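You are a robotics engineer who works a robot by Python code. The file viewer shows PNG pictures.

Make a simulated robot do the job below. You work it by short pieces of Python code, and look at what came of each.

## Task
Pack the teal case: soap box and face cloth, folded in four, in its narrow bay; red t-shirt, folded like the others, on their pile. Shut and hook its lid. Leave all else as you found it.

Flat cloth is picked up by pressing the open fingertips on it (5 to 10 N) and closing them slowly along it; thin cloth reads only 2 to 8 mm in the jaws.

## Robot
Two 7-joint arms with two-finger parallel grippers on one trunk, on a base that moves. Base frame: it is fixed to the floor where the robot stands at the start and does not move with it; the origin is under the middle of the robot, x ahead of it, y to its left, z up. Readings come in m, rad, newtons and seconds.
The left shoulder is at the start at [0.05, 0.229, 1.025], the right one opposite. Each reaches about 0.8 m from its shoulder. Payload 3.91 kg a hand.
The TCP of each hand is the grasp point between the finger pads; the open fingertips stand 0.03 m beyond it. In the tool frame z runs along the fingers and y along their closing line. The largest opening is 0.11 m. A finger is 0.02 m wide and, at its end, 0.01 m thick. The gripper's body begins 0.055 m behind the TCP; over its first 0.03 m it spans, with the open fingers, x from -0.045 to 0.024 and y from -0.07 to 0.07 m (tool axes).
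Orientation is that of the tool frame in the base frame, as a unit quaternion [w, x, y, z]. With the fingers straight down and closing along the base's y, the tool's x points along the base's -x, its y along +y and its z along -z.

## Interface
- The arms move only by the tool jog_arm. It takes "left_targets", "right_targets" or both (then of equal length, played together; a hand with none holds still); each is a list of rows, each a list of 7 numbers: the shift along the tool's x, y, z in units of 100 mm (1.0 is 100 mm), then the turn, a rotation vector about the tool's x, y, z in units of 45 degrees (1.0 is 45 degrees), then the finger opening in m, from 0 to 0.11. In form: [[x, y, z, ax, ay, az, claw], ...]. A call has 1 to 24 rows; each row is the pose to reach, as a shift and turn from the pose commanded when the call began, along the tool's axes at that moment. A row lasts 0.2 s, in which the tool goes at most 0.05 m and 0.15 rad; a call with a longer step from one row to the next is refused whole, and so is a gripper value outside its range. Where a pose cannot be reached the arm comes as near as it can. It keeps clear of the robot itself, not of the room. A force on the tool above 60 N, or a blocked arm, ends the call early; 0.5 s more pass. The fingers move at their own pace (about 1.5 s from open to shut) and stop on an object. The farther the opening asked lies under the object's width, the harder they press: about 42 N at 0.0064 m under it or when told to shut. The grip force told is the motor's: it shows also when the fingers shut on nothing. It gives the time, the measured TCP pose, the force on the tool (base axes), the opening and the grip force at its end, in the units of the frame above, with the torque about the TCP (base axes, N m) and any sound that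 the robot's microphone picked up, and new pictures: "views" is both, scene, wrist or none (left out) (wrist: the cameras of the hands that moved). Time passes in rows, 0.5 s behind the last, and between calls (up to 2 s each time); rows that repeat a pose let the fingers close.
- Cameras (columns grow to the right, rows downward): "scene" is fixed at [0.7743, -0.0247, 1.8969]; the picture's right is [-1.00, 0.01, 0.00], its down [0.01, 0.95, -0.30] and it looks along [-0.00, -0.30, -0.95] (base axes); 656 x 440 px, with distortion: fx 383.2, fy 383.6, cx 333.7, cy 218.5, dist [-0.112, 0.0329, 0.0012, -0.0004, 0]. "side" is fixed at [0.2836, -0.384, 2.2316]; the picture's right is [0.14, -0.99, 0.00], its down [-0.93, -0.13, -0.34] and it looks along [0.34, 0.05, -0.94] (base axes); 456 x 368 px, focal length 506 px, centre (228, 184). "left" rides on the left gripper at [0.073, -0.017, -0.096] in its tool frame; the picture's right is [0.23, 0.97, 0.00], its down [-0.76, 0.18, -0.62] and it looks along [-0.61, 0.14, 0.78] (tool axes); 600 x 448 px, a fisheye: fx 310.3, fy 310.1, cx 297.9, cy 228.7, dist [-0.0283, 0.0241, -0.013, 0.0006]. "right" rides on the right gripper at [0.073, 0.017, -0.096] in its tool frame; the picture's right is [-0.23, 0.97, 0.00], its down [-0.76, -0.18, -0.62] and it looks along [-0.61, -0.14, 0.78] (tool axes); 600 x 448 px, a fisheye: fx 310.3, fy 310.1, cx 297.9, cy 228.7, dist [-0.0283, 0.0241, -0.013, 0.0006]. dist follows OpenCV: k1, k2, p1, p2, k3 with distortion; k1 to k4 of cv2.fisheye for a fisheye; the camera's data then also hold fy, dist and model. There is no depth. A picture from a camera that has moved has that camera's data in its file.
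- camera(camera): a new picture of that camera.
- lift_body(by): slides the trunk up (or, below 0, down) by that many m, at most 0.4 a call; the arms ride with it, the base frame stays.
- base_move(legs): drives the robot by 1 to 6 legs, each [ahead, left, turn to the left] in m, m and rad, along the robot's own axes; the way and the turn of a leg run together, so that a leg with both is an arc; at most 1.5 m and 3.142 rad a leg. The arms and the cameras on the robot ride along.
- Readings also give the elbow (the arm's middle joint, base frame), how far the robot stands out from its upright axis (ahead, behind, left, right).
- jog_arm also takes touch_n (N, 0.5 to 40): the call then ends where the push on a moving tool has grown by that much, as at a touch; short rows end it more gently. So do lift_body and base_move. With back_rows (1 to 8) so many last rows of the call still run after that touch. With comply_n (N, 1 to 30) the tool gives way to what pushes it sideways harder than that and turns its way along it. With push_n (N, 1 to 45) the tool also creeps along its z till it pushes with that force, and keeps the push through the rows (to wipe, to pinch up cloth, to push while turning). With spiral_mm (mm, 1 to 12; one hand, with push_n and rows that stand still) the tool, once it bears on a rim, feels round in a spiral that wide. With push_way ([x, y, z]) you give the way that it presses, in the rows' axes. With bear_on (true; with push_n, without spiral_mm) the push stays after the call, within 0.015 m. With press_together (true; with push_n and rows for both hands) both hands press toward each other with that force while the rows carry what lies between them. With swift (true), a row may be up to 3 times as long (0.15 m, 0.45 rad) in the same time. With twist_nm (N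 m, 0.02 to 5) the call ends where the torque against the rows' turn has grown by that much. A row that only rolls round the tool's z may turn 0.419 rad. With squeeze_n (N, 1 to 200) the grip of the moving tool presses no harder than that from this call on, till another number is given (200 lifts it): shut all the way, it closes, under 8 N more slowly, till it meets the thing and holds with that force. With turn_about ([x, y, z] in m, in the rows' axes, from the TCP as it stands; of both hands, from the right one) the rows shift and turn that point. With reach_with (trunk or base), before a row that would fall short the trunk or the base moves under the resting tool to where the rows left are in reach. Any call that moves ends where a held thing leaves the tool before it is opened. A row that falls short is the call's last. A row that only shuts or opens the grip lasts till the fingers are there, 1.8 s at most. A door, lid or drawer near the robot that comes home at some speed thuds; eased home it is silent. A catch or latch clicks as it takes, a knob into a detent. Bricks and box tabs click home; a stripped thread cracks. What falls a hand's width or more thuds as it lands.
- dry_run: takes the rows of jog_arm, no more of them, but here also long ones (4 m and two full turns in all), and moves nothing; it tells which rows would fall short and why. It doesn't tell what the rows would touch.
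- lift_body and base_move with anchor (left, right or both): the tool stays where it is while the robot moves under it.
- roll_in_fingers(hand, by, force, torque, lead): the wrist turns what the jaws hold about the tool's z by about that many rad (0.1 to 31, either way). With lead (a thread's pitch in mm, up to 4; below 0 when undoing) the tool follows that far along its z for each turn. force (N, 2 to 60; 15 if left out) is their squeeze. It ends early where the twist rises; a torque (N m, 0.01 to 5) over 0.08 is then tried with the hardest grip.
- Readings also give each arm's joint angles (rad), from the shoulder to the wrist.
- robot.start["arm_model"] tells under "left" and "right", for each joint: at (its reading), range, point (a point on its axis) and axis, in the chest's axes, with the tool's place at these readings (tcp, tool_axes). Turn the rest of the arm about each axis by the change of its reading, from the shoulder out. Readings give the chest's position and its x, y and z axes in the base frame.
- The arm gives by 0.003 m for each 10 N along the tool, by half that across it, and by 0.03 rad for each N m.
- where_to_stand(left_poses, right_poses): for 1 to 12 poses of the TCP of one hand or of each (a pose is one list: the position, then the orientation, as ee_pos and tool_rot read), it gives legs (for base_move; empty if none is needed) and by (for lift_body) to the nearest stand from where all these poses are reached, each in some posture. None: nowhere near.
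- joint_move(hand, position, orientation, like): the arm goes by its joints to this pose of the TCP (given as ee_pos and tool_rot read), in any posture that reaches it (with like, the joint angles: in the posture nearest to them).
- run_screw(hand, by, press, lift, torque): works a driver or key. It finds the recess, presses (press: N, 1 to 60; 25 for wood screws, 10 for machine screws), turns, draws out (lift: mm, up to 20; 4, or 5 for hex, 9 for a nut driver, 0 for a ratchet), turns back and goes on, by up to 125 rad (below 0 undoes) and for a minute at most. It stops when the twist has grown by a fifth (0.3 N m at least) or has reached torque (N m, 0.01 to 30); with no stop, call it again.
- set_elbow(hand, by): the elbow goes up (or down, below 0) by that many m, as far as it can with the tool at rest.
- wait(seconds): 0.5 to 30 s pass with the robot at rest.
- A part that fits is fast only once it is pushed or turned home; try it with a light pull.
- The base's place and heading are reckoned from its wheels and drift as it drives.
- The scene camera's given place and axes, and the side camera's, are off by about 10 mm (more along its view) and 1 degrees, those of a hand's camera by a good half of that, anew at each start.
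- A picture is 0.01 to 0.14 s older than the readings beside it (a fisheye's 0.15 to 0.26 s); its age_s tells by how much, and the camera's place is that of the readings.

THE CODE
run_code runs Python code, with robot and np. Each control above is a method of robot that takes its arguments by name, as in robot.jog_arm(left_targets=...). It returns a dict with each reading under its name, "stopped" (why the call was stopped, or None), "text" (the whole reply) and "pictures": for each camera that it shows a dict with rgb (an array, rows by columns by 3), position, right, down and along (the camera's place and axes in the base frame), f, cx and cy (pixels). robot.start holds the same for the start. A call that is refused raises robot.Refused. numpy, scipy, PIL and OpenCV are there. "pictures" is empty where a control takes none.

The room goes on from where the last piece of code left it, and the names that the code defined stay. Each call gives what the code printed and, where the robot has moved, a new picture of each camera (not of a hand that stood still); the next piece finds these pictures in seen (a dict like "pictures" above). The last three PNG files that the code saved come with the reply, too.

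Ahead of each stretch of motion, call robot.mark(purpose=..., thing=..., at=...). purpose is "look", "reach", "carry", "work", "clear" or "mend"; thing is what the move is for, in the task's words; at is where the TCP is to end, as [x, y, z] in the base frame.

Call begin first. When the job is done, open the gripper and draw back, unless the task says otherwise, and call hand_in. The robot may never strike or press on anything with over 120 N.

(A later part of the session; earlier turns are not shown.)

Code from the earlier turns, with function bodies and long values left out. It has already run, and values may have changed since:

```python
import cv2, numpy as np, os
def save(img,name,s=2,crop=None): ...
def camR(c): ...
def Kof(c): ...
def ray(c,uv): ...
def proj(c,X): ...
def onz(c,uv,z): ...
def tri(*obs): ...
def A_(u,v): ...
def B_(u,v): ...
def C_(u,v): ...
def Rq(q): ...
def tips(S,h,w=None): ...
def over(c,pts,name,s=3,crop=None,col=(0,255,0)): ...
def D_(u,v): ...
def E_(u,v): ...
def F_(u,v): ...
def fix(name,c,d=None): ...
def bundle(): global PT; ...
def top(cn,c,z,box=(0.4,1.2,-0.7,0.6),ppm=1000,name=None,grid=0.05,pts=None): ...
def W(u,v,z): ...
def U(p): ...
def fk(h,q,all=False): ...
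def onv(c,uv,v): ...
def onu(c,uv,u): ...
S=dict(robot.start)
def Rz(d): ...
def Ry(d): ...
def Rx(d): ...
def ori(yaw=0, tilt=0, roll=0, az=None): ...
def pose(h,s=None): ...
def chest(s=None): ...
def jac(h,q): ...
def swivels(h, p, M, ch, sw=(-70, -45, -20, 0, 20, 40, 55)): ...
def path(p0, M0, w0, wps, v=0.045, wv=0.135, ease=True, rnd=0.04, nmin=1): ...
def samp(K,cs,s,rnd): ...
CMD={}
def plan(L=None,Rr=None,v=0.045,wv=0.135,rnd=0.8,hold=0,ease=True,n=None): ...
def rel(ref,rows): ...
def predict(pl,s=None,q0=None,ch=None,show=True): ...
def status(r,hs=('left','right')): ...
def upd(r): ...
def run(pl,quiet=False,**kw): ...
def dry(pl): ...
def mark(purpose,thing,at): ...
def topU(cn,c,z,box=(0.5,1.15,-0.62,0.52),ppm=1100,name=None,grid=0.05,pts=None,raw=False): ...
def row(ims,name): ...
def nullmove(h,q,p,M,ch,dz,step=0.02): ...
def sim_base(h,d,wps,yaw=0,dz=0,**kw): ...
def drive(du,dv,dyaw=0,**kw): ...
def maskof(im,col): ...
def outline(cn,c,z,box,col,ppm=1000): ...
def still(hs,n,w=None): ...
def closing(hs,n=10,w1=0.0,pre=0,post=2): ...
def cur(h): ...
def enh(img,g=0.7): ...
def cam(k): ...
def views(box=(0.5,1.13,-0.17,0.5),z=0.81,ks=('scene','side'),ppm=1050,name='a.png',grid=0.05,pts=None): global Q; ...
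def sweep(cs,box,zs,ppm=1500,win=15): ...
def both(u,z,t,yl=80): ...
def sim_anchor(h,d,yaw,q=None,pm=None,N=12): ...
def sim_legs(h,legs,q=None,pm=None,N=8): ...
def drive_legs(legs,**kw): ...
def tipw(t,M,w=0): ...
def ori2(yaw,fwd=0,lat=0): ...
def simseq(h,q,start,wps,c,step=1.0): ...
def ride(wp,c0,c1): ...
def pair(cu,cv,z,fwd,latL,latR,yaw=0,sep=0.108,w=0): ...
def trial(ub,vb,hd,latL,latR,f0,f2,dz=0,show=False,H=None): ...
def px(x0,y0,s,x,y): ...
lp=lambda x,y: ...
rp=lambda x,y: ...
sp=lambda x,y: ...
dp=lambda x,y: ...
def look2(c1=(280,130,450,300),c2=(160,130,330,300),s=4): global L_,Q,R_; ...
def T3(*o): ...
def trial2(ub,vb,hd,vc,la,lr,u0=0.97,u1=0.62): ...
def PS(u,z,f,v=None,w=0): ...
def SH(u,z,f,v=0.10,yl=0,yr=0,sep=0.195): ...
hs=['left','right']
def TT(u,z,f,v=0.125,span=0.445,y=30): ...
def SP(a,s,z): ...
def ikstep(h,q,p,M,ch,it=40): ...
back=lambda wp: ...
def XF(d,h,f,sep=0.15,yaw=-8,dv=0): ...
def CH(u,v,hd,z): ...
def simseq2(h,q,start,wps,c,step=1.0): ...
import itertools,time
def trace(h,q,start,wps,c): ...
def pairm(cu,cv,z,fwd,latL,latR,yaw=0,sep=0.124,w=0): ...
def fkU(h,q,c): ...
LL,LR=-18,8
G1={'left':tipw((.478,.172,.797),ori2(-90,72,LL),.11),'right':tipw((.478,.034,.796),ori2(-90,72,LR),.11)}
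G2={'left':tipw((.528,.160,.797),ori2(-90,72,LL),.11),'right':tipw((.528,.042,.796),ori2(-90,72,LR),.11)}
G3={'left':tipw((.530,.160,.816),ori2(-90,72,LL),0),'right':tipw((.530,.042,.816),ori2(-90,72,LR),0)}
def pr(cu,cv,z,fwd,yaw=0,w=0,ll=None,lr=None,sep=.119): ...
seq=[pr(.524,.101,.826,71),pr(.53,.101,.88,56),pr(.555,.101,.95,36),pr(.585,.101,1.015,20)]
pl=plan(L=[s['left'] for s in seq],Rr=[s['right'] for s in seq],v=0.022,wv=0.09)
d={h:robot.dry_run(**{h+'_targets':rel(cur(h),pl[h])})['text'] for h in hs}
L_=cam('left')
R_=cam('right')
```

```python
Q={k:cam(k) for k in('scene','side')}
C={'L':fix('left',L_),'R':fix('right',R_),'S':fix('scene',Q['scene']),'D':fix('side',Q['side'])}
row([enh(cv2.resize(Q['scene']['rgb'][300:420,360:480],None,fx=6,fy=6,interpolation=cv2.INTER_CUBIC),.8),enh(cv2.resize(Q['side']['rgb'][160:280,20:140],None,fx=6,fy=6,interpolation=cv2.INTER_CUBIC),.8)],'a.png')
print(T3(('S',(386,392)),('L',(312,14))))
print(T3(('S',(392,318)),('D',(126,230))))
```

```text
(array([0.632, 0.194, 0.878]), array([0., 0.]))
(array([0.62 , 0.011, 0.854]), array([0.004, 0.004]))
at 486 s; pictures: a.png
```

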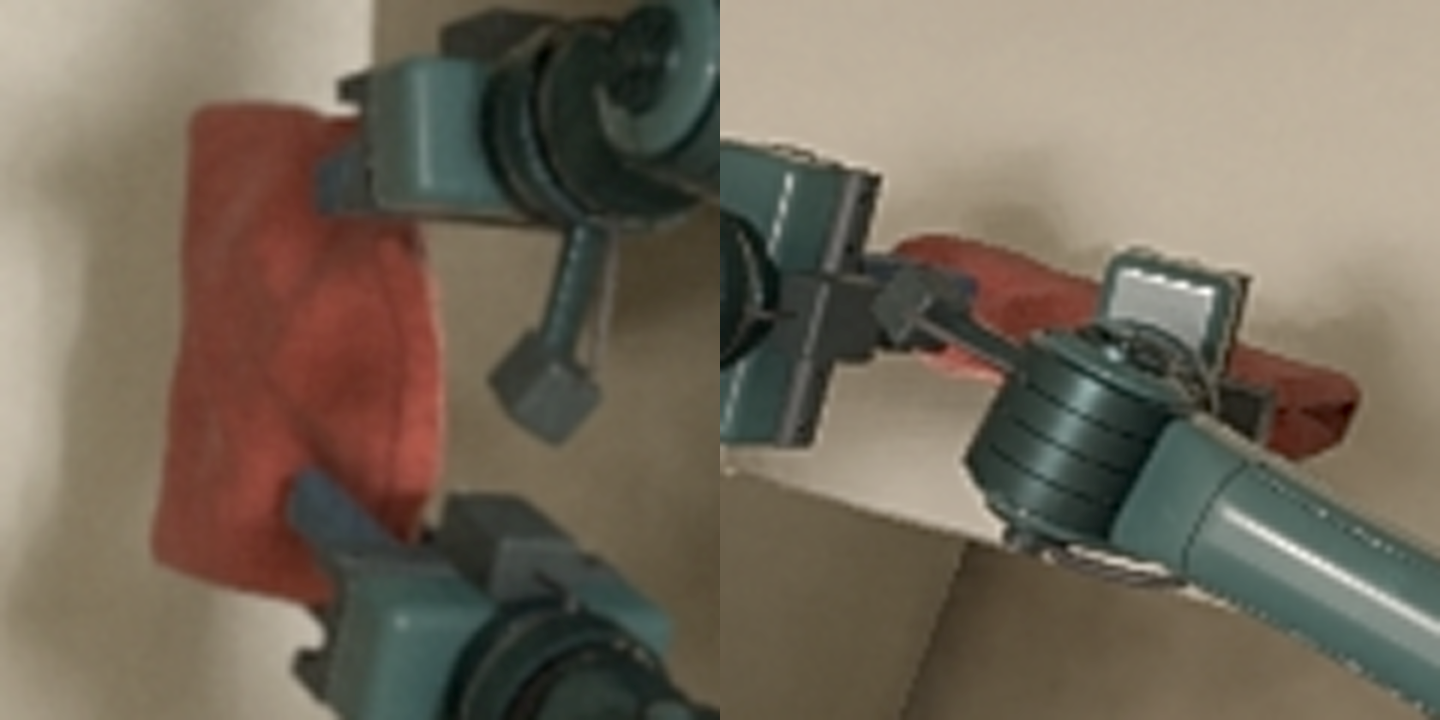

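```python
VC=-.272
def laypath(ll=LL,lr=LR):
    return [pr(.625,VC,1.07,5,ll=ll,lr=lr),pr(.63,VC,.98,0,ll=ll,lr=lr),pr(.685,VC,.935,-10,ll=ll,lr=lr),pr(.74,VC,.895,-18,ll=ll,lr=lr),pr(.775,VC,.868,-20,ll=ll,lr=lr),pr(.80,VC,.875,-15,ll=ll,lr=lr),pr(.79,VC,.95,-5,ll=ll,lr=lr)]
c0=chest();q0={h:np.array(S[h+'_joint angles']) for h in hs};print(c0[0])
res=[]
for bu,bv,hd,cz in itertools.product((.30,.34),(-.06,0,.05),(-15,-25,-33),(1.15,1.22)):
    c=CH(bu,bv,hd,cz);out=[];sq=laypath()
    for h in hs:
        st=ride(cur(h),c0,c)
        q,P,er,mg,dq=simseq2(h,q0[h],st,[sq[0][h]],c,1.5)
        q,P,er,mg,dq=simseq2(h,q,sq[0][h],[s[h] for s in sq[1:]],c,1.0)
        o=np.argsort(mg);out.append((er,mg[o[0]],o[0]+1,P[:,3,1].max() if h=='left' else P[:,3,1].min(),P[:,3,2].min()))
    if max(o[0] for o in out)<.004: print(bu,bv,hd,cz,' | '.join('err %.3f mg %.2f(j%d) ev %.2f ez %.2f'%o for o in out))
```

```text
[ 0.0178 -0.1408  1.1023]
0.3 -0.06 -15 1.15 err 0.000 mg 0.28(j6) ev 0.14 ez 1.04 | err 0.000 mg 0.32(j6) ev -0.58 ez 1.13
0.3 -0.06 -15 1.22 err 0.000 mg 0.35(j6) ev 0.15 ez 1.08 | err 0.000 mg 0.40(j4) ev -0.58 ez 1.16
0.3 -0.06 -25 1.15 err 0.000 mg 0.24(j6) ev 0.14 ez 1.03 | err 0.000 mg 0.25(j6) ev -0.56 ez 1.12
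0.3 0 -15 1.15 err 0.000 mg 0.31(j6) ev 0.14 ez 1.05 | err 0.000 mg 0.29(j6) ev -0.53 ez 1.13
0.3 0 -15 1.22 err 0.000 mg 0.37(j2) ev 0.15 ez 1.09 | err 0.000 mg 0.40(j6) ev -0.53 ez 1.17
0.3 0.05 -15 1.15 err 0.000 mg 0.17(j2) ev 0.15 ez 1.07 | err 0.000 mg 0.26(j6) ev -0.49 ez 1.13
0.3 0.05 -15 1.22 err 0.000 mg 0.07(j2) ev 0.15 ez 1.10 | err 0.000 mg 0.37(j6) ev -0.49 ez 1.16
0.34 -0.06 -15 1.15 err 0.000 mg 0.27(j6) ev 0.15 ez 1.04 | err 0.000 mg 0.31(j4) ev -0.59 ez 1.13
0.34 -0.06 -15 1.22 err 0.000 mg 0.33(j6) ev 0.15 ez 1.08 | err 0.000 mg 0.25(j4) ev -0.59 ez 1.17
0.34 -0.06 -25 1.15 err 0.000 mg 0.23(j6) ev 0.15 ez 1.03 | err 0.000 mg 0.31(j6) ev -0.57 ez 1.13
0.34 -0.06 -25 1.22 err 0.000 mg 0.28(j4) ev 0.15 ez 1.07 | err 0.000 mg 0.41(j4) ev -0.58 ez 1.16
0.34 -0.06 -33 1.15 err 0.000 mg 0.20(j6) ev 0.15 ez 1.03 | err 0.000 mg 0.24(j2) ev -0.55 ez 1.12
0.34 -0.06 -33 1.22 err 0.000 mg 0.17(j4) ev 0.16 ez 1.08 | err 0.000 mg 0.13(j2) ev -0.56 ez 1.16
0.34 0 -15 1.15 err 0.000 mg 0.30(j6) ev 0.15 ez 1.04 | err 0.000 mg 0.33(j6) ev -0.54 ez 1.13
0.34 0 -15 1.22 err 0.000 mg 0.36(j6) ev 0.15 ez 1.08 | err 0.000 mg 0.33(j4) ev -0.54 ez 1.17
0.34 0 -25 1.15 err 0.000 mg 0.25(j6) ev 0.15 ez 1.03 | err 0.000 mg 0.28(j6) ev -0.53 ez 1.13
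0.34 0 -25 1.22 err 0.000 mg 0.31(j6) ev 0.15 ez 1.08 | err 0.000 mg 0.38(j6) ev -0.53 ez 1.16
0.34 0 -33 1.15 err 0.000 mg 0.21(j6) ev 0.15 ez 1.03 | err 0.000 mg 0.22(j2) ev -0.51 ez 1.12
0.34 0.05 -15 1.15 err 0.000 mg 0.24(j2) ev 0.15 ez 1.05 | err 0.000 mg 0.31(j6) ev -0.49 ez 1.13
0.34 0.05 -15 1.22 err 0.000 mg 0.24(j2) ev 0.15 ez 1.09 | err 0.000 mg 0.42(j4) ev -0.49 ez 1.17
0.34 0.05 -25 1.15 err 0.000 mg 0.27(j6) ev 0.15 ez 1.04 | err 0.000 mg 0.25(j6) ev -0.48 ez 1.13
0.34 0.05 -25 1.22 err 0.000 mg 0.34(j6) ev 0.15 ez 1.08 | err 0.000 mg 0.36(j6) ev -0.48 ez 1.16
at 486 s; pictures: none, as the robot has not moved
```

```python
c0=chest();cA=(c0[0]+np.array([0,0,.095]),c0[1]);cB=CH(.33,.055,-19,cA[0][2])
for mid in [pr(.49,-.05,1.10,18,yaw=26),pr(.50,-.02,1.10,18,yaw=24),pr(.48,-.03,1.10,18,yaw=30)]:
  print('---')
  for h in hs:
    st=ride(cur(h),c0,cA)
    q,P,er,mg,dq=simseq2(h,q0[h],st,[mid[h]],cA)
    el=cA[1].T@(P[-1,3]-cA[0]);tip=cA[1].T@(mid[h][0]+.03*mid[h][1][:,2]-cA[0])
    tr=[CH(*(np.array([.018,-.141,17.8])*(1-f)+f*np.array([.33,.055,-19])),cA[0][2]) for f in np.linspace(0,1,5)]
    print(h,'err %.3f mg %.2f'%(er,mg.min()),'elbow',[(c[0]+c[1]@el).round(2)[:2].tolist() for c in tr],'tip',[(c[0]+c[1]@tip).round(2)[:2].tolist() for c in tr])
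    sq=laypath()
    q,P,er,mg,dq=simseq2(h,q,ride(mid[h],cA,cB),[s[h] for s in sq],cB)
    print('    lay err %.3f mg %.2f(j%d) elbow v[%.2f %.2f]'%(er,mg.min(),mg.argmin()+1,P[:,3,1].min(),P[:,3,1].max()))
```

```text
---
left err 0.000 mg 0.32 elbow [[0.25, 0.27], [0.39, 0.28], [0.52, 0.28], [0.65, 0.27], [0.76, 0.25]] tip [[0.46, 0.0], [0.56, -0.02], [0.64, -0.05], [0.71, -0.07], [0.77, -0.1]]
    lay err 0.000 mg 0.28(j6) elbow v[0.12 0.22]
right err 0.000 mg 0.57 elbow [[0.42, -0.45], [0.44, -0.47], [0.46, -0.47], [0.46, -0.46], [0.46, -0.44]] tip [[0.52, -0.1], [0.59, -0.14], [0.66, -0.17], [0.71, -0.19], [0.75, -0.21]]
    lay err 0.000 mg 0.36(j6) elbow v[-0.48 -0.36]
---
left err 0.000 mg 0.35 elbow [[0.23, 0.29], [0.38, 0.3], [0.51, 0.3], [0.64, 0.29], [0.76, 0.27]] tip [[0.48, 0.03], [0.58, 0.01], [0.66, -0.02], [0.74, -0.05], [0.8, -0.08]]
    lay err 0.000 mg 0.29(j6) elbow v[0.12 0.24]
right err 0.000 mg 0.57 elbow [[0.43, -0.42], [0.46, -0.44], [0.47, -0.44], [0.48, -0.43], [0.49, -0.42]] tip [[0.52, -0.07], [0.61, -0.11], [0.68, -0.14], [0.73, -0.17], [0.78, -0.2]]
    lay err 0.000 mg 0.35(j6) elbow v[-0.48 -0.36]
---
left err 0.000 mg 0.30 elbow [[0.23, 0.29], [0.38, 0.3], [0.52, 0.3], [0.64, 0.29], [0.76, 0.27]] tip [[0.45, 0.02], [0.55, -0.0], [0.64, -0.03], [0.71, -0.05], [0.77, -0.07]]
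    lay err 0.000 mg 0.27(j6) elbow v[0.12 0.24]
right err 0.000 mg 0.57 elbow [[0.42, -0.44], [0.45, -0.45], [0.47, -0.45], [0.48, -0.44], [0.48, -0.43]] tip [[0.51, -0.08], [0.59, -0.11], [0.66, -0.14], [0.72, -0.17], [0.76, -0.19]]
    lay err 0.000 mg 0.36(j6) elbow v[-0.48 -0.36]
at 486 s; pictures: none, as the robot has not moved
```

```python
mark('carry','red t-shirt',(.63,-.272,1.09))
r=upd(robot.lift_body(by=0.095))
for h in hs: CMD[h]=(None,None,0)
mid=pr(.485,-.05,1.10,18,yaw=27)
pl=plan(L=[mid['left']],Rr=[mid['right']],v=0.03,wv=0.1)
predict(pl)
d={h:robot.dry_run(**{h+'_targets':rel(cur(h),pl[h])})['text'] for h in hs};print(d)
if all('every row' in t for t in d.values()):
    r=run(pl)
    if not r['stopped']:
        c=chest()
        r=drive(.33-c[0][0],.055-c[0][1],-19-np.degrees(np.arctan2(c[1][1,0],c[1][0,0])))
        status(r,hs)
L_=cam('left');R_=cam('right')
row([enh(L_['rgb'],0.8),enh(R_['rgb'],0.8)],'b.png')
```

```text
left pred n=8 err 0.0000 elbow v[0.276 0.299] zmin 1.17 end [0.245 0.276 1.171] q [ 1.45  0.38 -1.1   1.88  1.27 -1.7  -0.07] margin [1.48 0.78 1.47 0.63 1.42 0.31 1.79]
right pred n=8 err 0.0002 elbow v[-0.455 -0.292] zmin 1.27 end [ 0.418 -0.455  1.265] q [ 1.85  0.73 -1.56  1.88 -1.5   1.41 -0.58] margin [1.11 0.6  0.93 0.63 1.26 0.58 2.42]
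{'left': 'every row is in reach', 'right': 'every row is in reach'}
  left p [0.4452 0.0064 1.1276] z [ 0.4  -0.14 -0.9 ] y [0.85 0.43 0.31] F [-0.1 -0.3  0.5] w 0.0077 g 38.1 elb [0.245 0.276 1.171] q [ 1.45  0.38 -1.1   1.88  1.27 -1.7  -0.07]
  right p [ 0.5056 -0.1112  1.1298] z [ 0.2   0.26 -0.94] y [0.85 0.43 0.3 ] F [ 0.3 -0.1  0.4] w 0.0081 g 14.1 elb [ 0.419 -0.453  1.263] q [ 1.84  0.73 -1.54  1.87 -1.5   1.42 -0.59]
  t 490.2 stopped: None ["left joints allow a turn about the tool's z of: [2.967, -3.142]", "right joints allow a turn about the tool's z of: [3.491, -2.269]"]
base [0.317 0.048 1.197] head -18.2 None
  left p [ 0.7504 -0.0837  1.128 ] z [ 0.24 -0.35 -0.91] y [ 0.94 -0.15  0.31] F [-0.1 -0.3  0.6] w 0.0077 g 38.9 elb [0.746 0.251 1.172] q [ 1.45  0.38 -1.1   1.88  1.27 -1.7  -0.07]
  right p [ 0.7288 -0.2145  1.1301] z [ 0.32  0.09 -0.94] y [ 0.94 -0.15  0.3 ] F [0.2 0.  0.4] w 0.0081 g 14.5 elb [ 0.457 -0.44   1.264] q [ 1.84  0.73 -1.54  1.87 -1.49  1.42 -0.59]
  t 493.1 stopped: None []
at 493 s; pictures: scene, right, left, side, b.png
```

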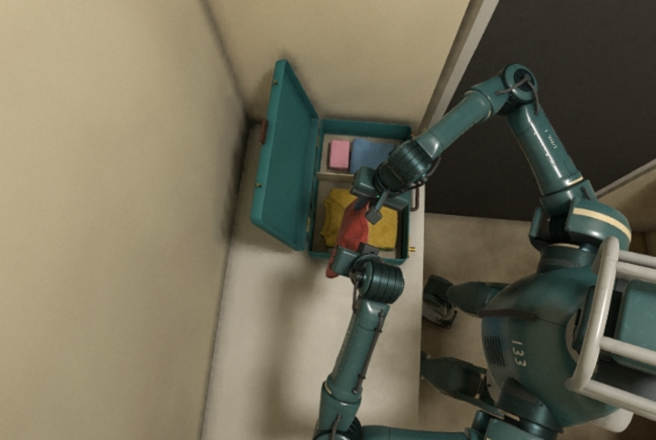

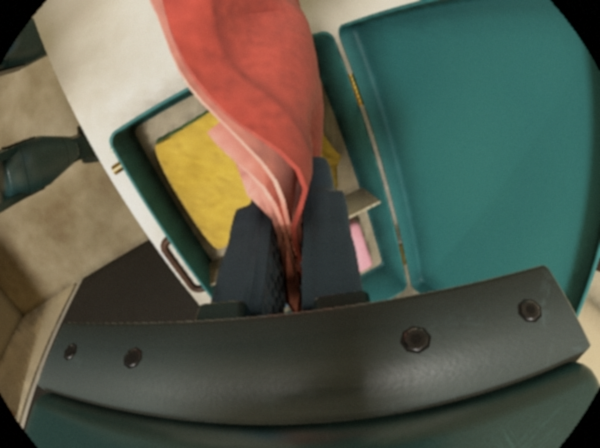

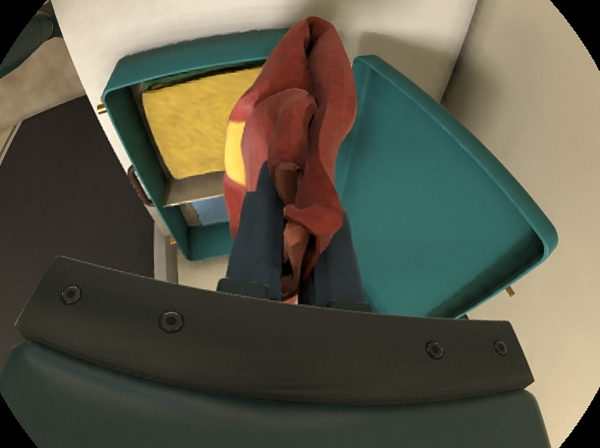

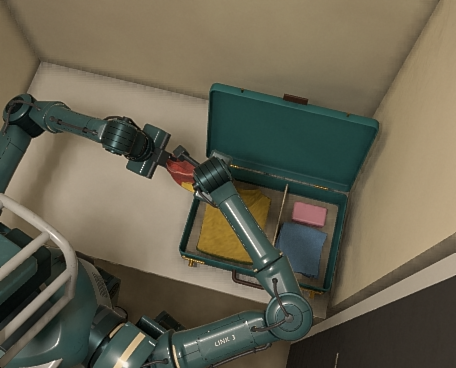

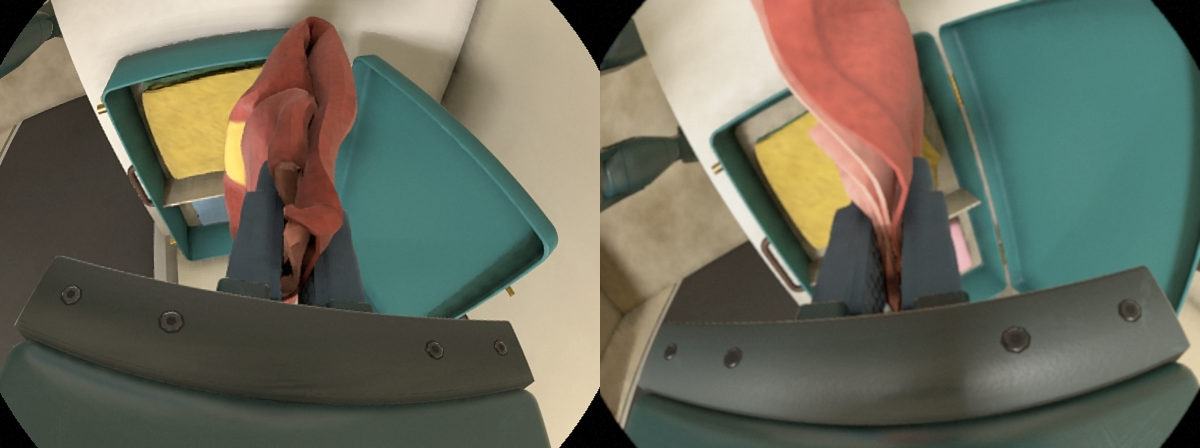

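```python
box=(0.52,0.95,-0.5,-0.08)
row([enh(topU('left',L_,.828,box,1600,grid=.05),.8),enh(topU('right',R_,.828,box,1600,grid=.05),.8)],'a.png')
```

```text
at 493 s; pictures: a.png
```

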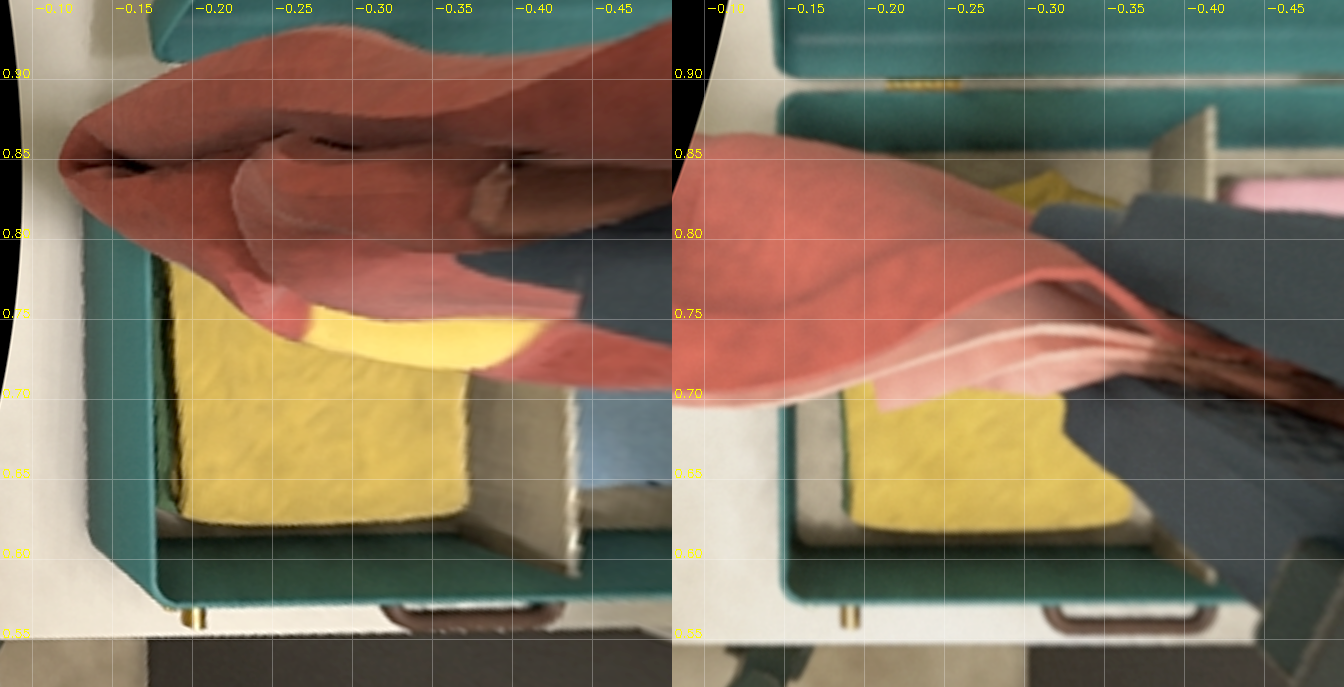

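```python
VC=-.281
mark('carry','red t-shirt',(.635,VC,1.03))
seq=[pr(.655,VC+.004,1.075,4),pr(.636,VC,.998,-2)]
pl=plan(L=[s['left'] for s in seq],Rr=[s['right'] for s in seq],v=0.025,wv=0.09)
qq=predict(pl)
d={h:robot.dry_run(**{h+'_targets':rel(cur(h),pl[h])})['text'] for h in hs};print(d)
if all('every row' in t for t in d.values()):
    r=run(pl)
L_=cam('left');R_=cam('right')
row([enh(L_['rgb'],0.8),enh(R_['rgb'],0.8)],'b.png')
views(box=(0.52,0.95,-0.5,-0.08),z=0.84,ks=('scene','side'),ppm=1600,name='c.png')
```

```text
left pred n=11 err 0.0002 elbow v[0.120 0.241] zmin 1.12 end [0.71  0.126 1.118] q [ 1.29 -0.04 -1.26  1.6   1.22 -1.58  0.3 ] margin [1.51 0.34 1.31 0.65 1.59 0.29 2.7 ]
right pred n=11 err 0.0002 elbow v[-0.486 -0.445] zmin 1.21 end [ 0.366 -0.486  1.213] q [ 1.68  1.08 -1.65  1.86 -1.38  1.54 -1.11] margin [1.13 1.16 0.92 0.63 1.39 0.4  1.89]
{'left': 'left hand would fall short: row 8, 9, 10, 11 (row 8: the arm would meet the other arm; short by 0.007 m and 0.017 rad; the last pose is in reach with the trunk moved by 0.05 m; with reach_with the robot looks for a place from which the rows are in reach)', 'right': 'every row is in reach'}
at 493 s; pictures: scene, side, b.png, c.png
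```

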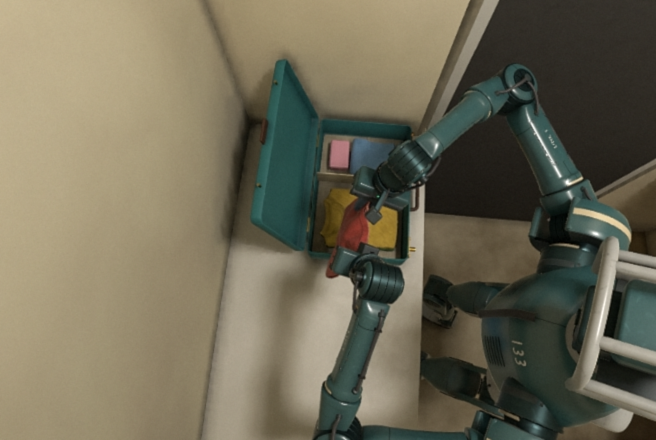

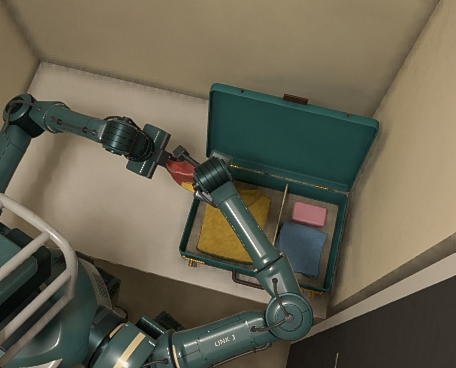

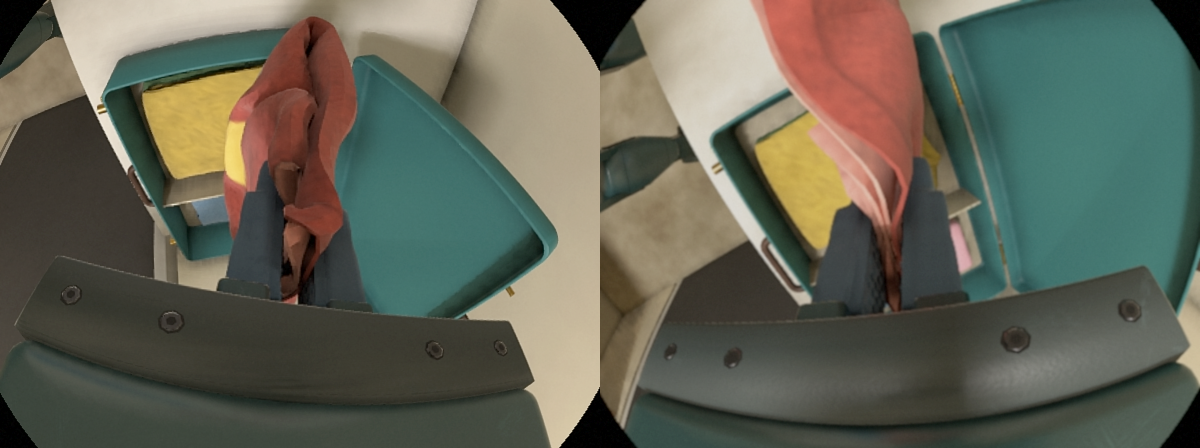

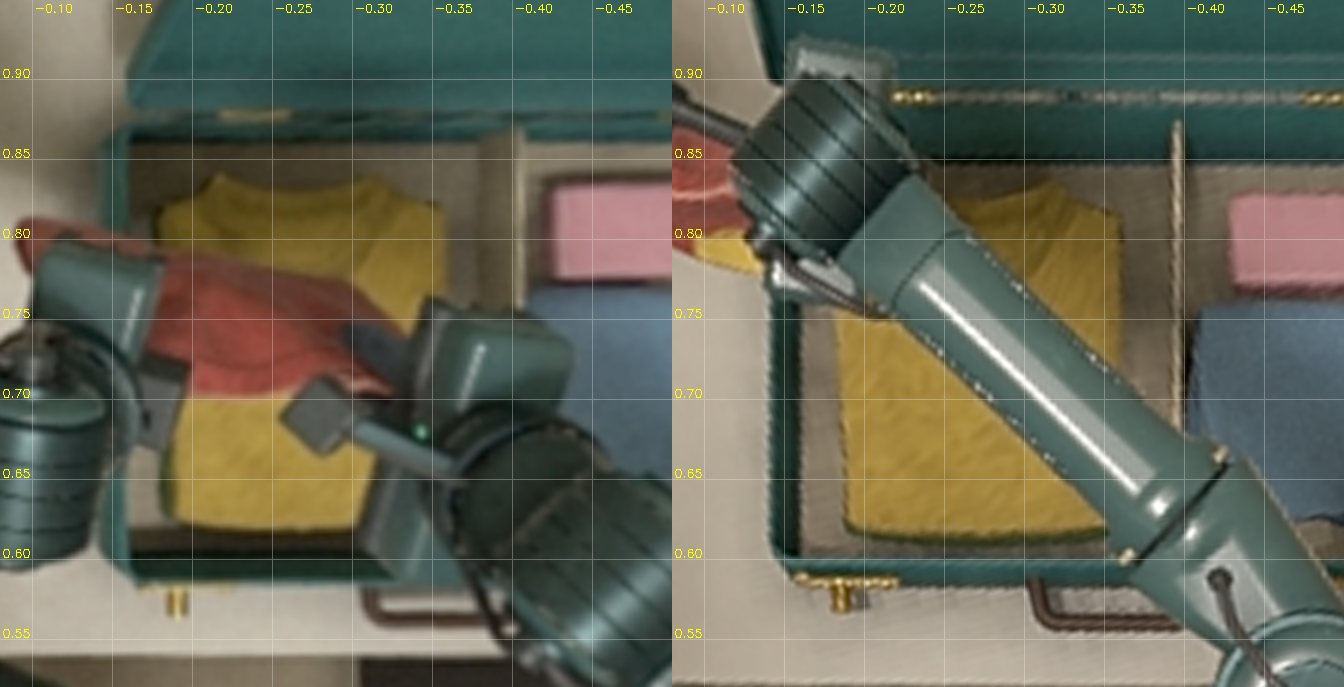

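```python
def dry2(pl):
    k=int(np.ceil(len(next(iter(pl.values())))/24))
    t=robot.dry_run(**{h+'_targets':rel(cur(h),rows[::-1][::k][::-1]) for h,rows in pl.items()})['text'];print('dry:',t);return 'every row' in t and 'short' not in t
if dry2(pl):
    r=run(pl)
L_=cam('left');R_=cam('right')
row([enh(L_['rgb'],0.8),enh(R_['rgb'],0.8)],'b.png')
views(box=(0.52,0.95,-0.5,-0.08),z=0.84,ks=('scene','side'),ppm=1600,name='c.png')
```

```text
dry: every row is in reach
  left p [ 0.6367 -0.2126  1.0259] z [-0.03 -0.31 -0.95] y [ 1.    0.   -0.03] F [-0.1 -0.3  0.7] w 0.0077 g 38.6 elb [0.709 0.124 1.115] q [ 1.28 -0.05 -1.25  1.6   1.22 -1.59  0.29]
  right p [ 0.6363 -0.345   1.0273] z [-0.04  0.14 -0.99] y [ 1.    0.   -0.04] F [-0.2 -0.1  0.7] w 0.0081 g 14.5 elb [ 0.366 -0.486  1.213] q [ 1.68  1.08 -1.65  1.86 -1.37  1.55 -1.11]
  t 496.0 stopped: None ["left joints allow a turn about the tool's z of: [3.316, -2.967]", "right joints allow a turn about the tool's z of: [4.189, -1.92]"]
at 497 s; pictures: scene, right, left, side, b.png, c.png
```

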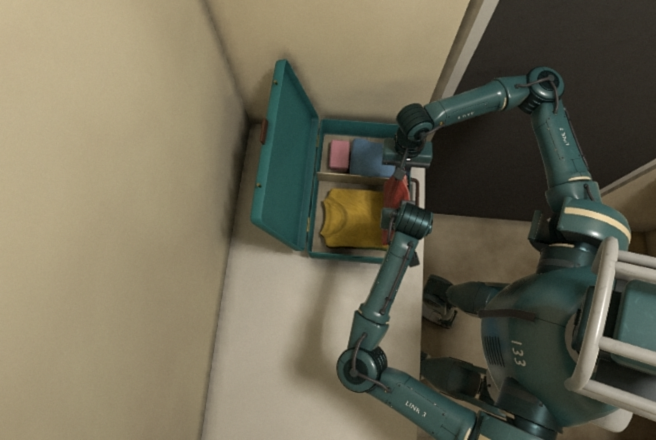

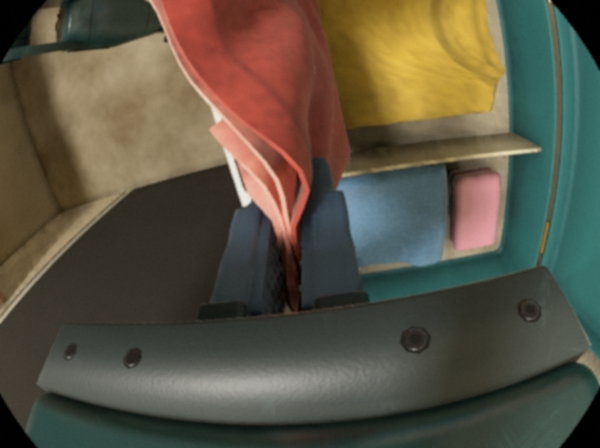

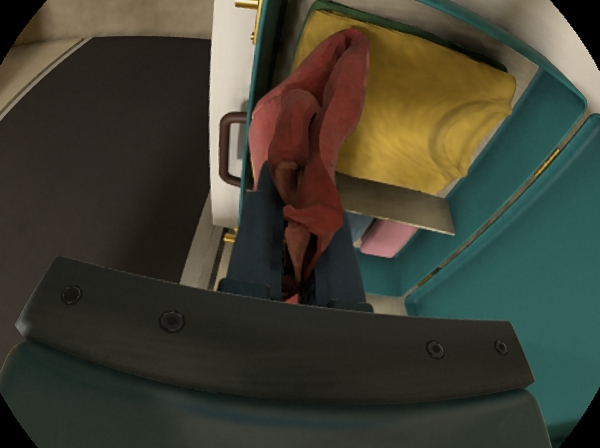

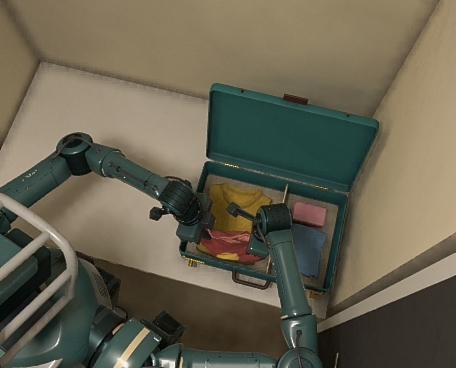

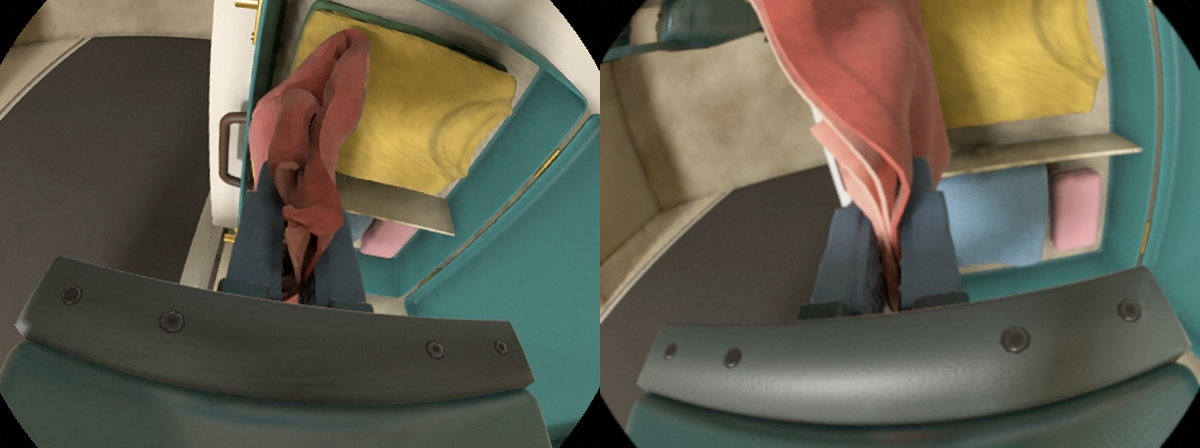

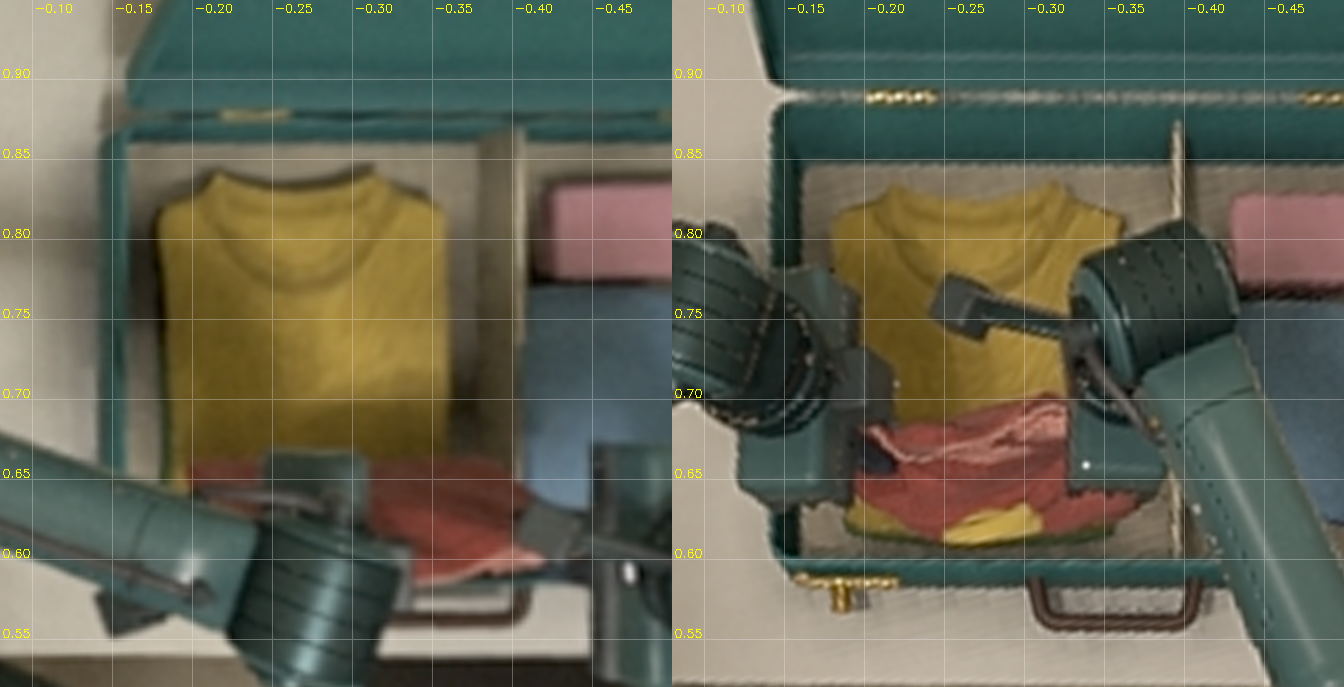

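```python
C={'L':fix('left',L_),'R':fix('right',R_),'S':fix('scene',Q['scene']),'D':fix('side',Q['side'])}
for z in(.84,.85,.86): print(z,'red spine L',U(onz(C['L'],(355,30),z)[0]).round(3),' red R edge',U(onz(C['R'],(349,165),z)[0]).round(3))
for px in[(314,10),(514,80),(441,196)]: print('yellow',U(onz(C['L'],px,.828)[0]).round(3))
for px in[(492,110),(348,126)]: print('yellow R',U(onz(C['R'],px,.828)[0]).round(3))
save(enh(Q['scene']['rgb'],.8),'a.png',7,(340,150,440,270))
```

```text
0.84 red spine L [ 0.665 -0.195  0.84 ]  red R edge [ 0.663 -0.394  0.84 ]
0.85 red spine L [ 0.663 -0.192  0.85 ]  red R edge [ 0.663 -0.39   0.85 ]
0.86 red spine L [ 0.662 -0.189  0.86 ]  red R edge [ 0.662 -0.387  0.86 ]
yellow [ 0.629 -0.19   0.828]
yellow [ 0.829 -0.179  0.828]
yellow [ 0.845 -0.362  0.828]
yellow R [ 0.822 -0.358  0.828]
yellow R [ 0.669 -0.359  0.828]
at 497 s; pictures: a.png
```

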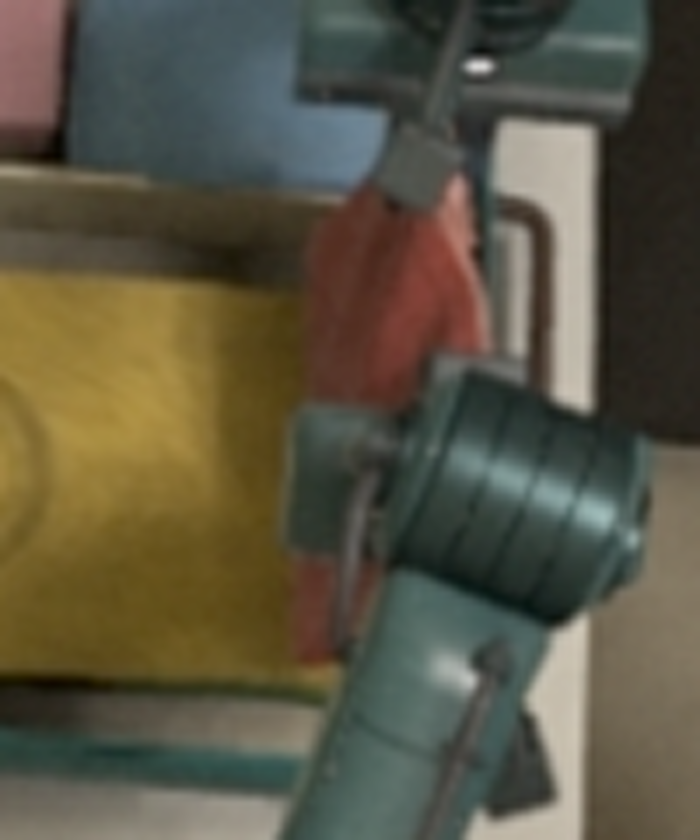

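```python
VC=-.272
mark('carry','red t-shirt',(.779,VC,.888))
seq=[pr(.636,VC,.992,-18),pr(.645,VC,.975,-20),pr(.686,VC,.958,-20),pr(.732,VC,.925,-20),pr(.758,VC,.888,-19),pr(.770,VC,.862,-18)]
pl=plan(L=[s['left'] for s in seq],Rr=[s['right'] for s in seq],v=0.016,wv=0.08)
qq=predict(pl)
if dry2(pl):
    r=run(pl)
L_=cam('left');R_=cam('right')
row([enh(L_['rgb'],0.8),enh(R_['rgb'],0.8)],'b.png')
views(box=(0.52,0.95,-0.5,-0.08),z=0.85,ks=('scene','side'),ppm=1600,name='c.png')
```

```text
left pred n=17 err 0.0002 elbow v[0.119 0.144] zmin 1.08 end [0.691 0.119 1.075] q [ 1.14 -0.09 -1.17  0.81  1.38 -1.41 -0.43] margin [1.7  0.32 1.33 0.77 1.44 0.42 2.57]
right pred n=17 err 0.0001 elbow v[-0.484 -0.357] zmin 1.15 end [ 0.547 -0.357  1.145] q [ 1.41  0.34 -1.74  0.71 -1.34  1.61 -1.51] margin [1.29 0.74 0.82 0.67 1.5  0.26 1.49]
dry: every row is in reach
  left p [ 0.7785 -0.2031  0.8932] z [-0.3  -0.31 -0.9 ] y [ 0.95 -0.   -0.31] F [-1.2  0.4  9.1] w 0.0079 g 40.1 elb [0.691 0.119 1.076] q [ 1.14 -0.09 -1.16  0.81  1.38 -1.42 -0.44]
  right p [ 0.7788 -0.3351  0.891 ] z [-0.3   0.14 -0.94] y [ 0.95  0.   -0.31] F [0.1 0.5 3.1] w 0.0084 g 15.0 elb [ 0.547 -0.357  1.143] q [ 1.4   0.34 -1.72  0.7  -1.36  1.62 -1.52]
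  t 500.8 stopped: None ["left joints allow a turn about the tool's z of: [2.443, -3.491]", "right joints allow a turn about the tool's z of: [4.538, -1.396]"]
at 501 s; pictures: scene, right, left, side, b.png, c.png
```

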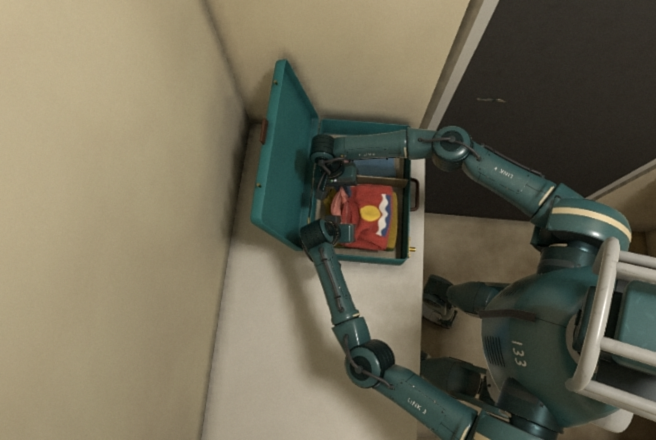

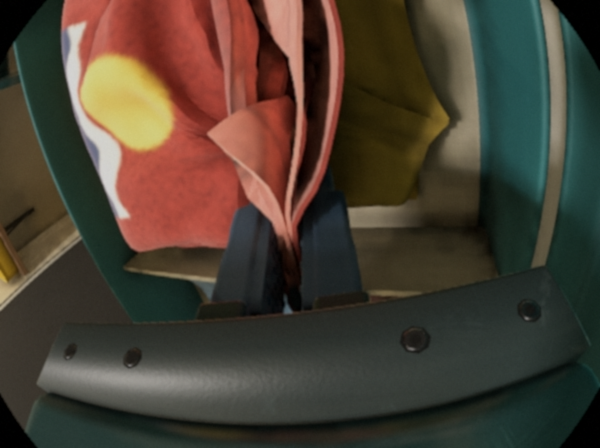

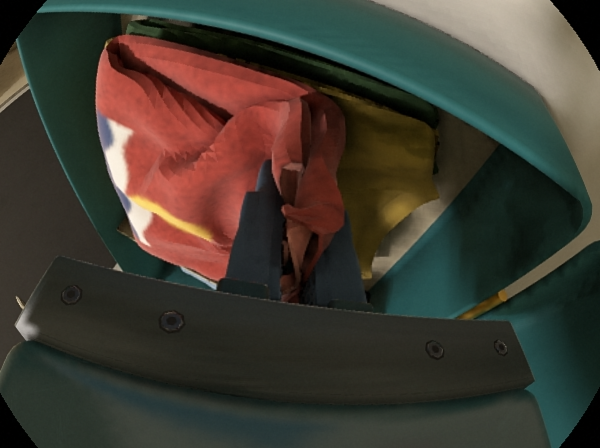

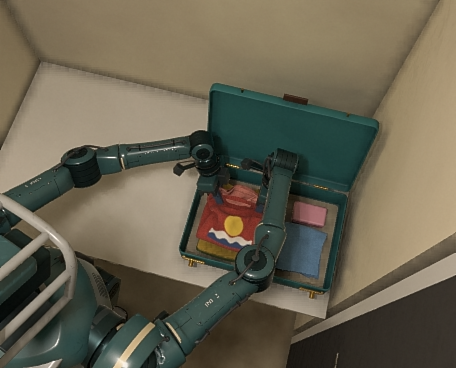

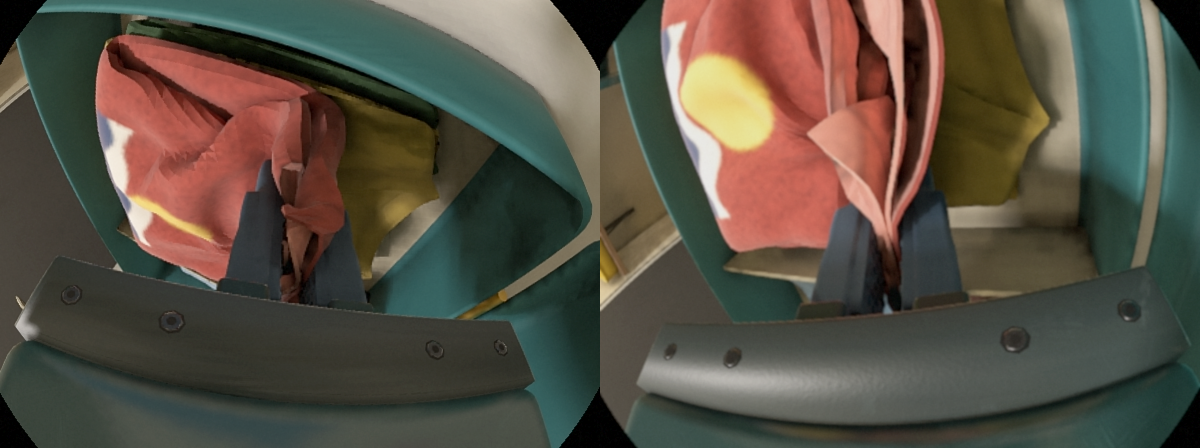

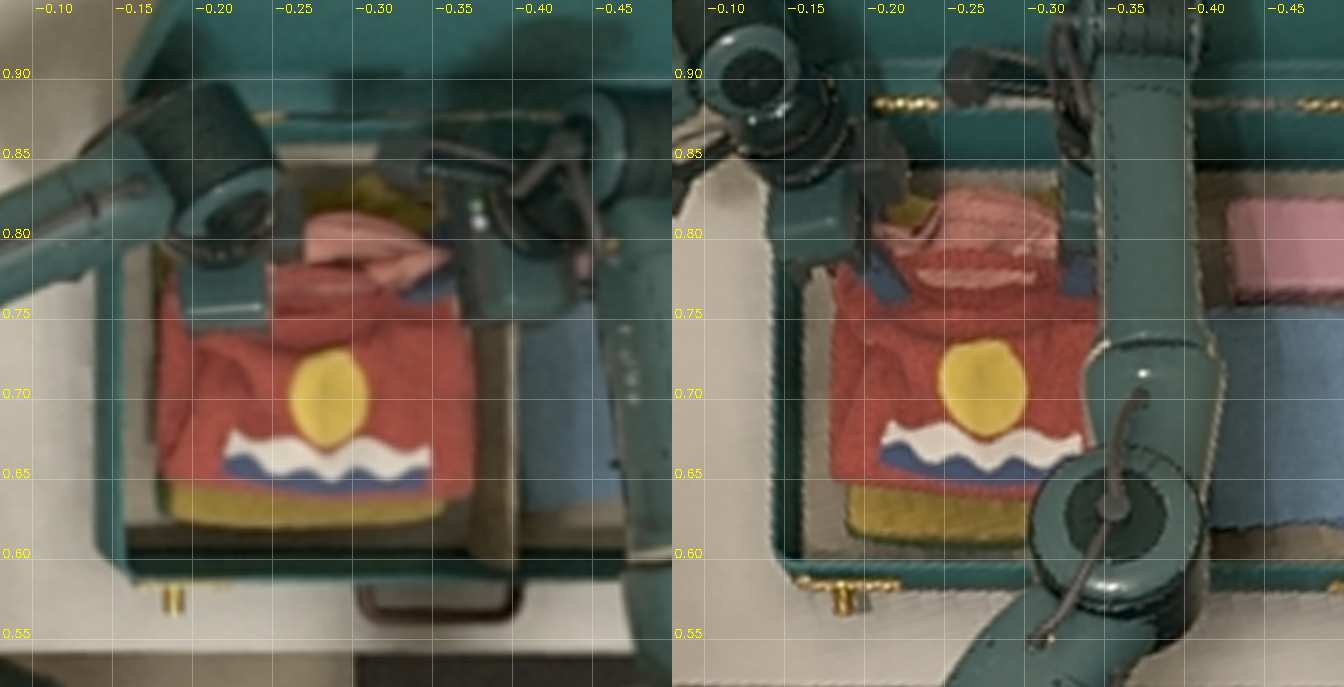

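```python
mark('clear','red t-shirt',(.79,VC,.99))
for h in hs: CMD[h]=(seq[-1][h][0],seq[-1][h][1],.008)
seq2=[pr(.778,VC,.870,-16,w=0.008),pr(.795,VC,.876,-9,w=.045),pr(.814,VC,.884,0,w=.045)]
pl=plan(L=[s['left'] for s in seq2],Rr=[s['right'] for s in seq2],v=0.006,wv=0.04,ease=False)
for h in hs: pl[h]=[(p,M,0 if w<.0081 else max(w,.014)) for p,M,w in pl[h]]
print([round(w,3) for p,M,w in pl['left']])
qq=predict(pl)
if dry2(pl):
    r=run(pl)
L_=cam('left');R_=cam('right')
row([enh(L_['rgb'],0.8),enh(R_['rgb'],0.8)],'b.png')
views(box=(0.52,0.95,-0.5,-0.08),z=0.85,ks=('scene','side'),ppm=1600,name='c.png')
```

```text
[0, 0.014, np.float64(0.021), np.float64(0.033), np.float64(0.045), np.float64(0.045), np.float64(0.045), np.float64(0.045), np.float64(0.045)]
left pred n=9 err 0.0001 elbow v[0.119 0.135] zmin 1.08 end [0.704 0.135 1.09 ] q [ 1.2  -0.02 -1.26  0.98  1.19 -1.32 -0.33] margin [1.77 0.31 1.31 0.77 1.49 0.6  2.57]
right pred n=9 err 0.0002 elbow v[-0.392 -0.357] zmin 1.15 end [ 0.521 -0.392  1.159] q [ 1.45  0.48 -1.67  0.97 -1.43  1.36 -1.43] margin [1.52 0.74 0.85 0.67 1.43 0.39 1.49]
dry: every row is in reach
  left p [ 0.815  -0.2022  0.9131] z [ 0.   -0.31 -0.95] y [ 1.  0. -0.] F [-0.2 -0.2  0.8] w 0.0444 g 0.1 elb [0.706 0.136 1.092] q [ 1.21 -0.02 -1.27  0.99  1.2  -1.31 -0.32]
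  right p [ 0.8143 -0.3354  0.9132] z [-0.01  0.14 -0.99] y [ 1.    0.01 -0.01] F [-0.1 -0.1  0.6] w 0.0444 g 0.1 elb [ 0.521 -0.393  1.159] q [ 1.44  0.48 -1.66  0.96 -1.43  1.36 -1.44]
  t 503.6 stopped: None ["left joints allow a turn about the tool's z of: [2.618, -3.665]", "right joints allow a turn about the tool's z of: [4.538, -1.571]"]
at 504 s; pictures: scene, right, left, side, b.png, c.png
```

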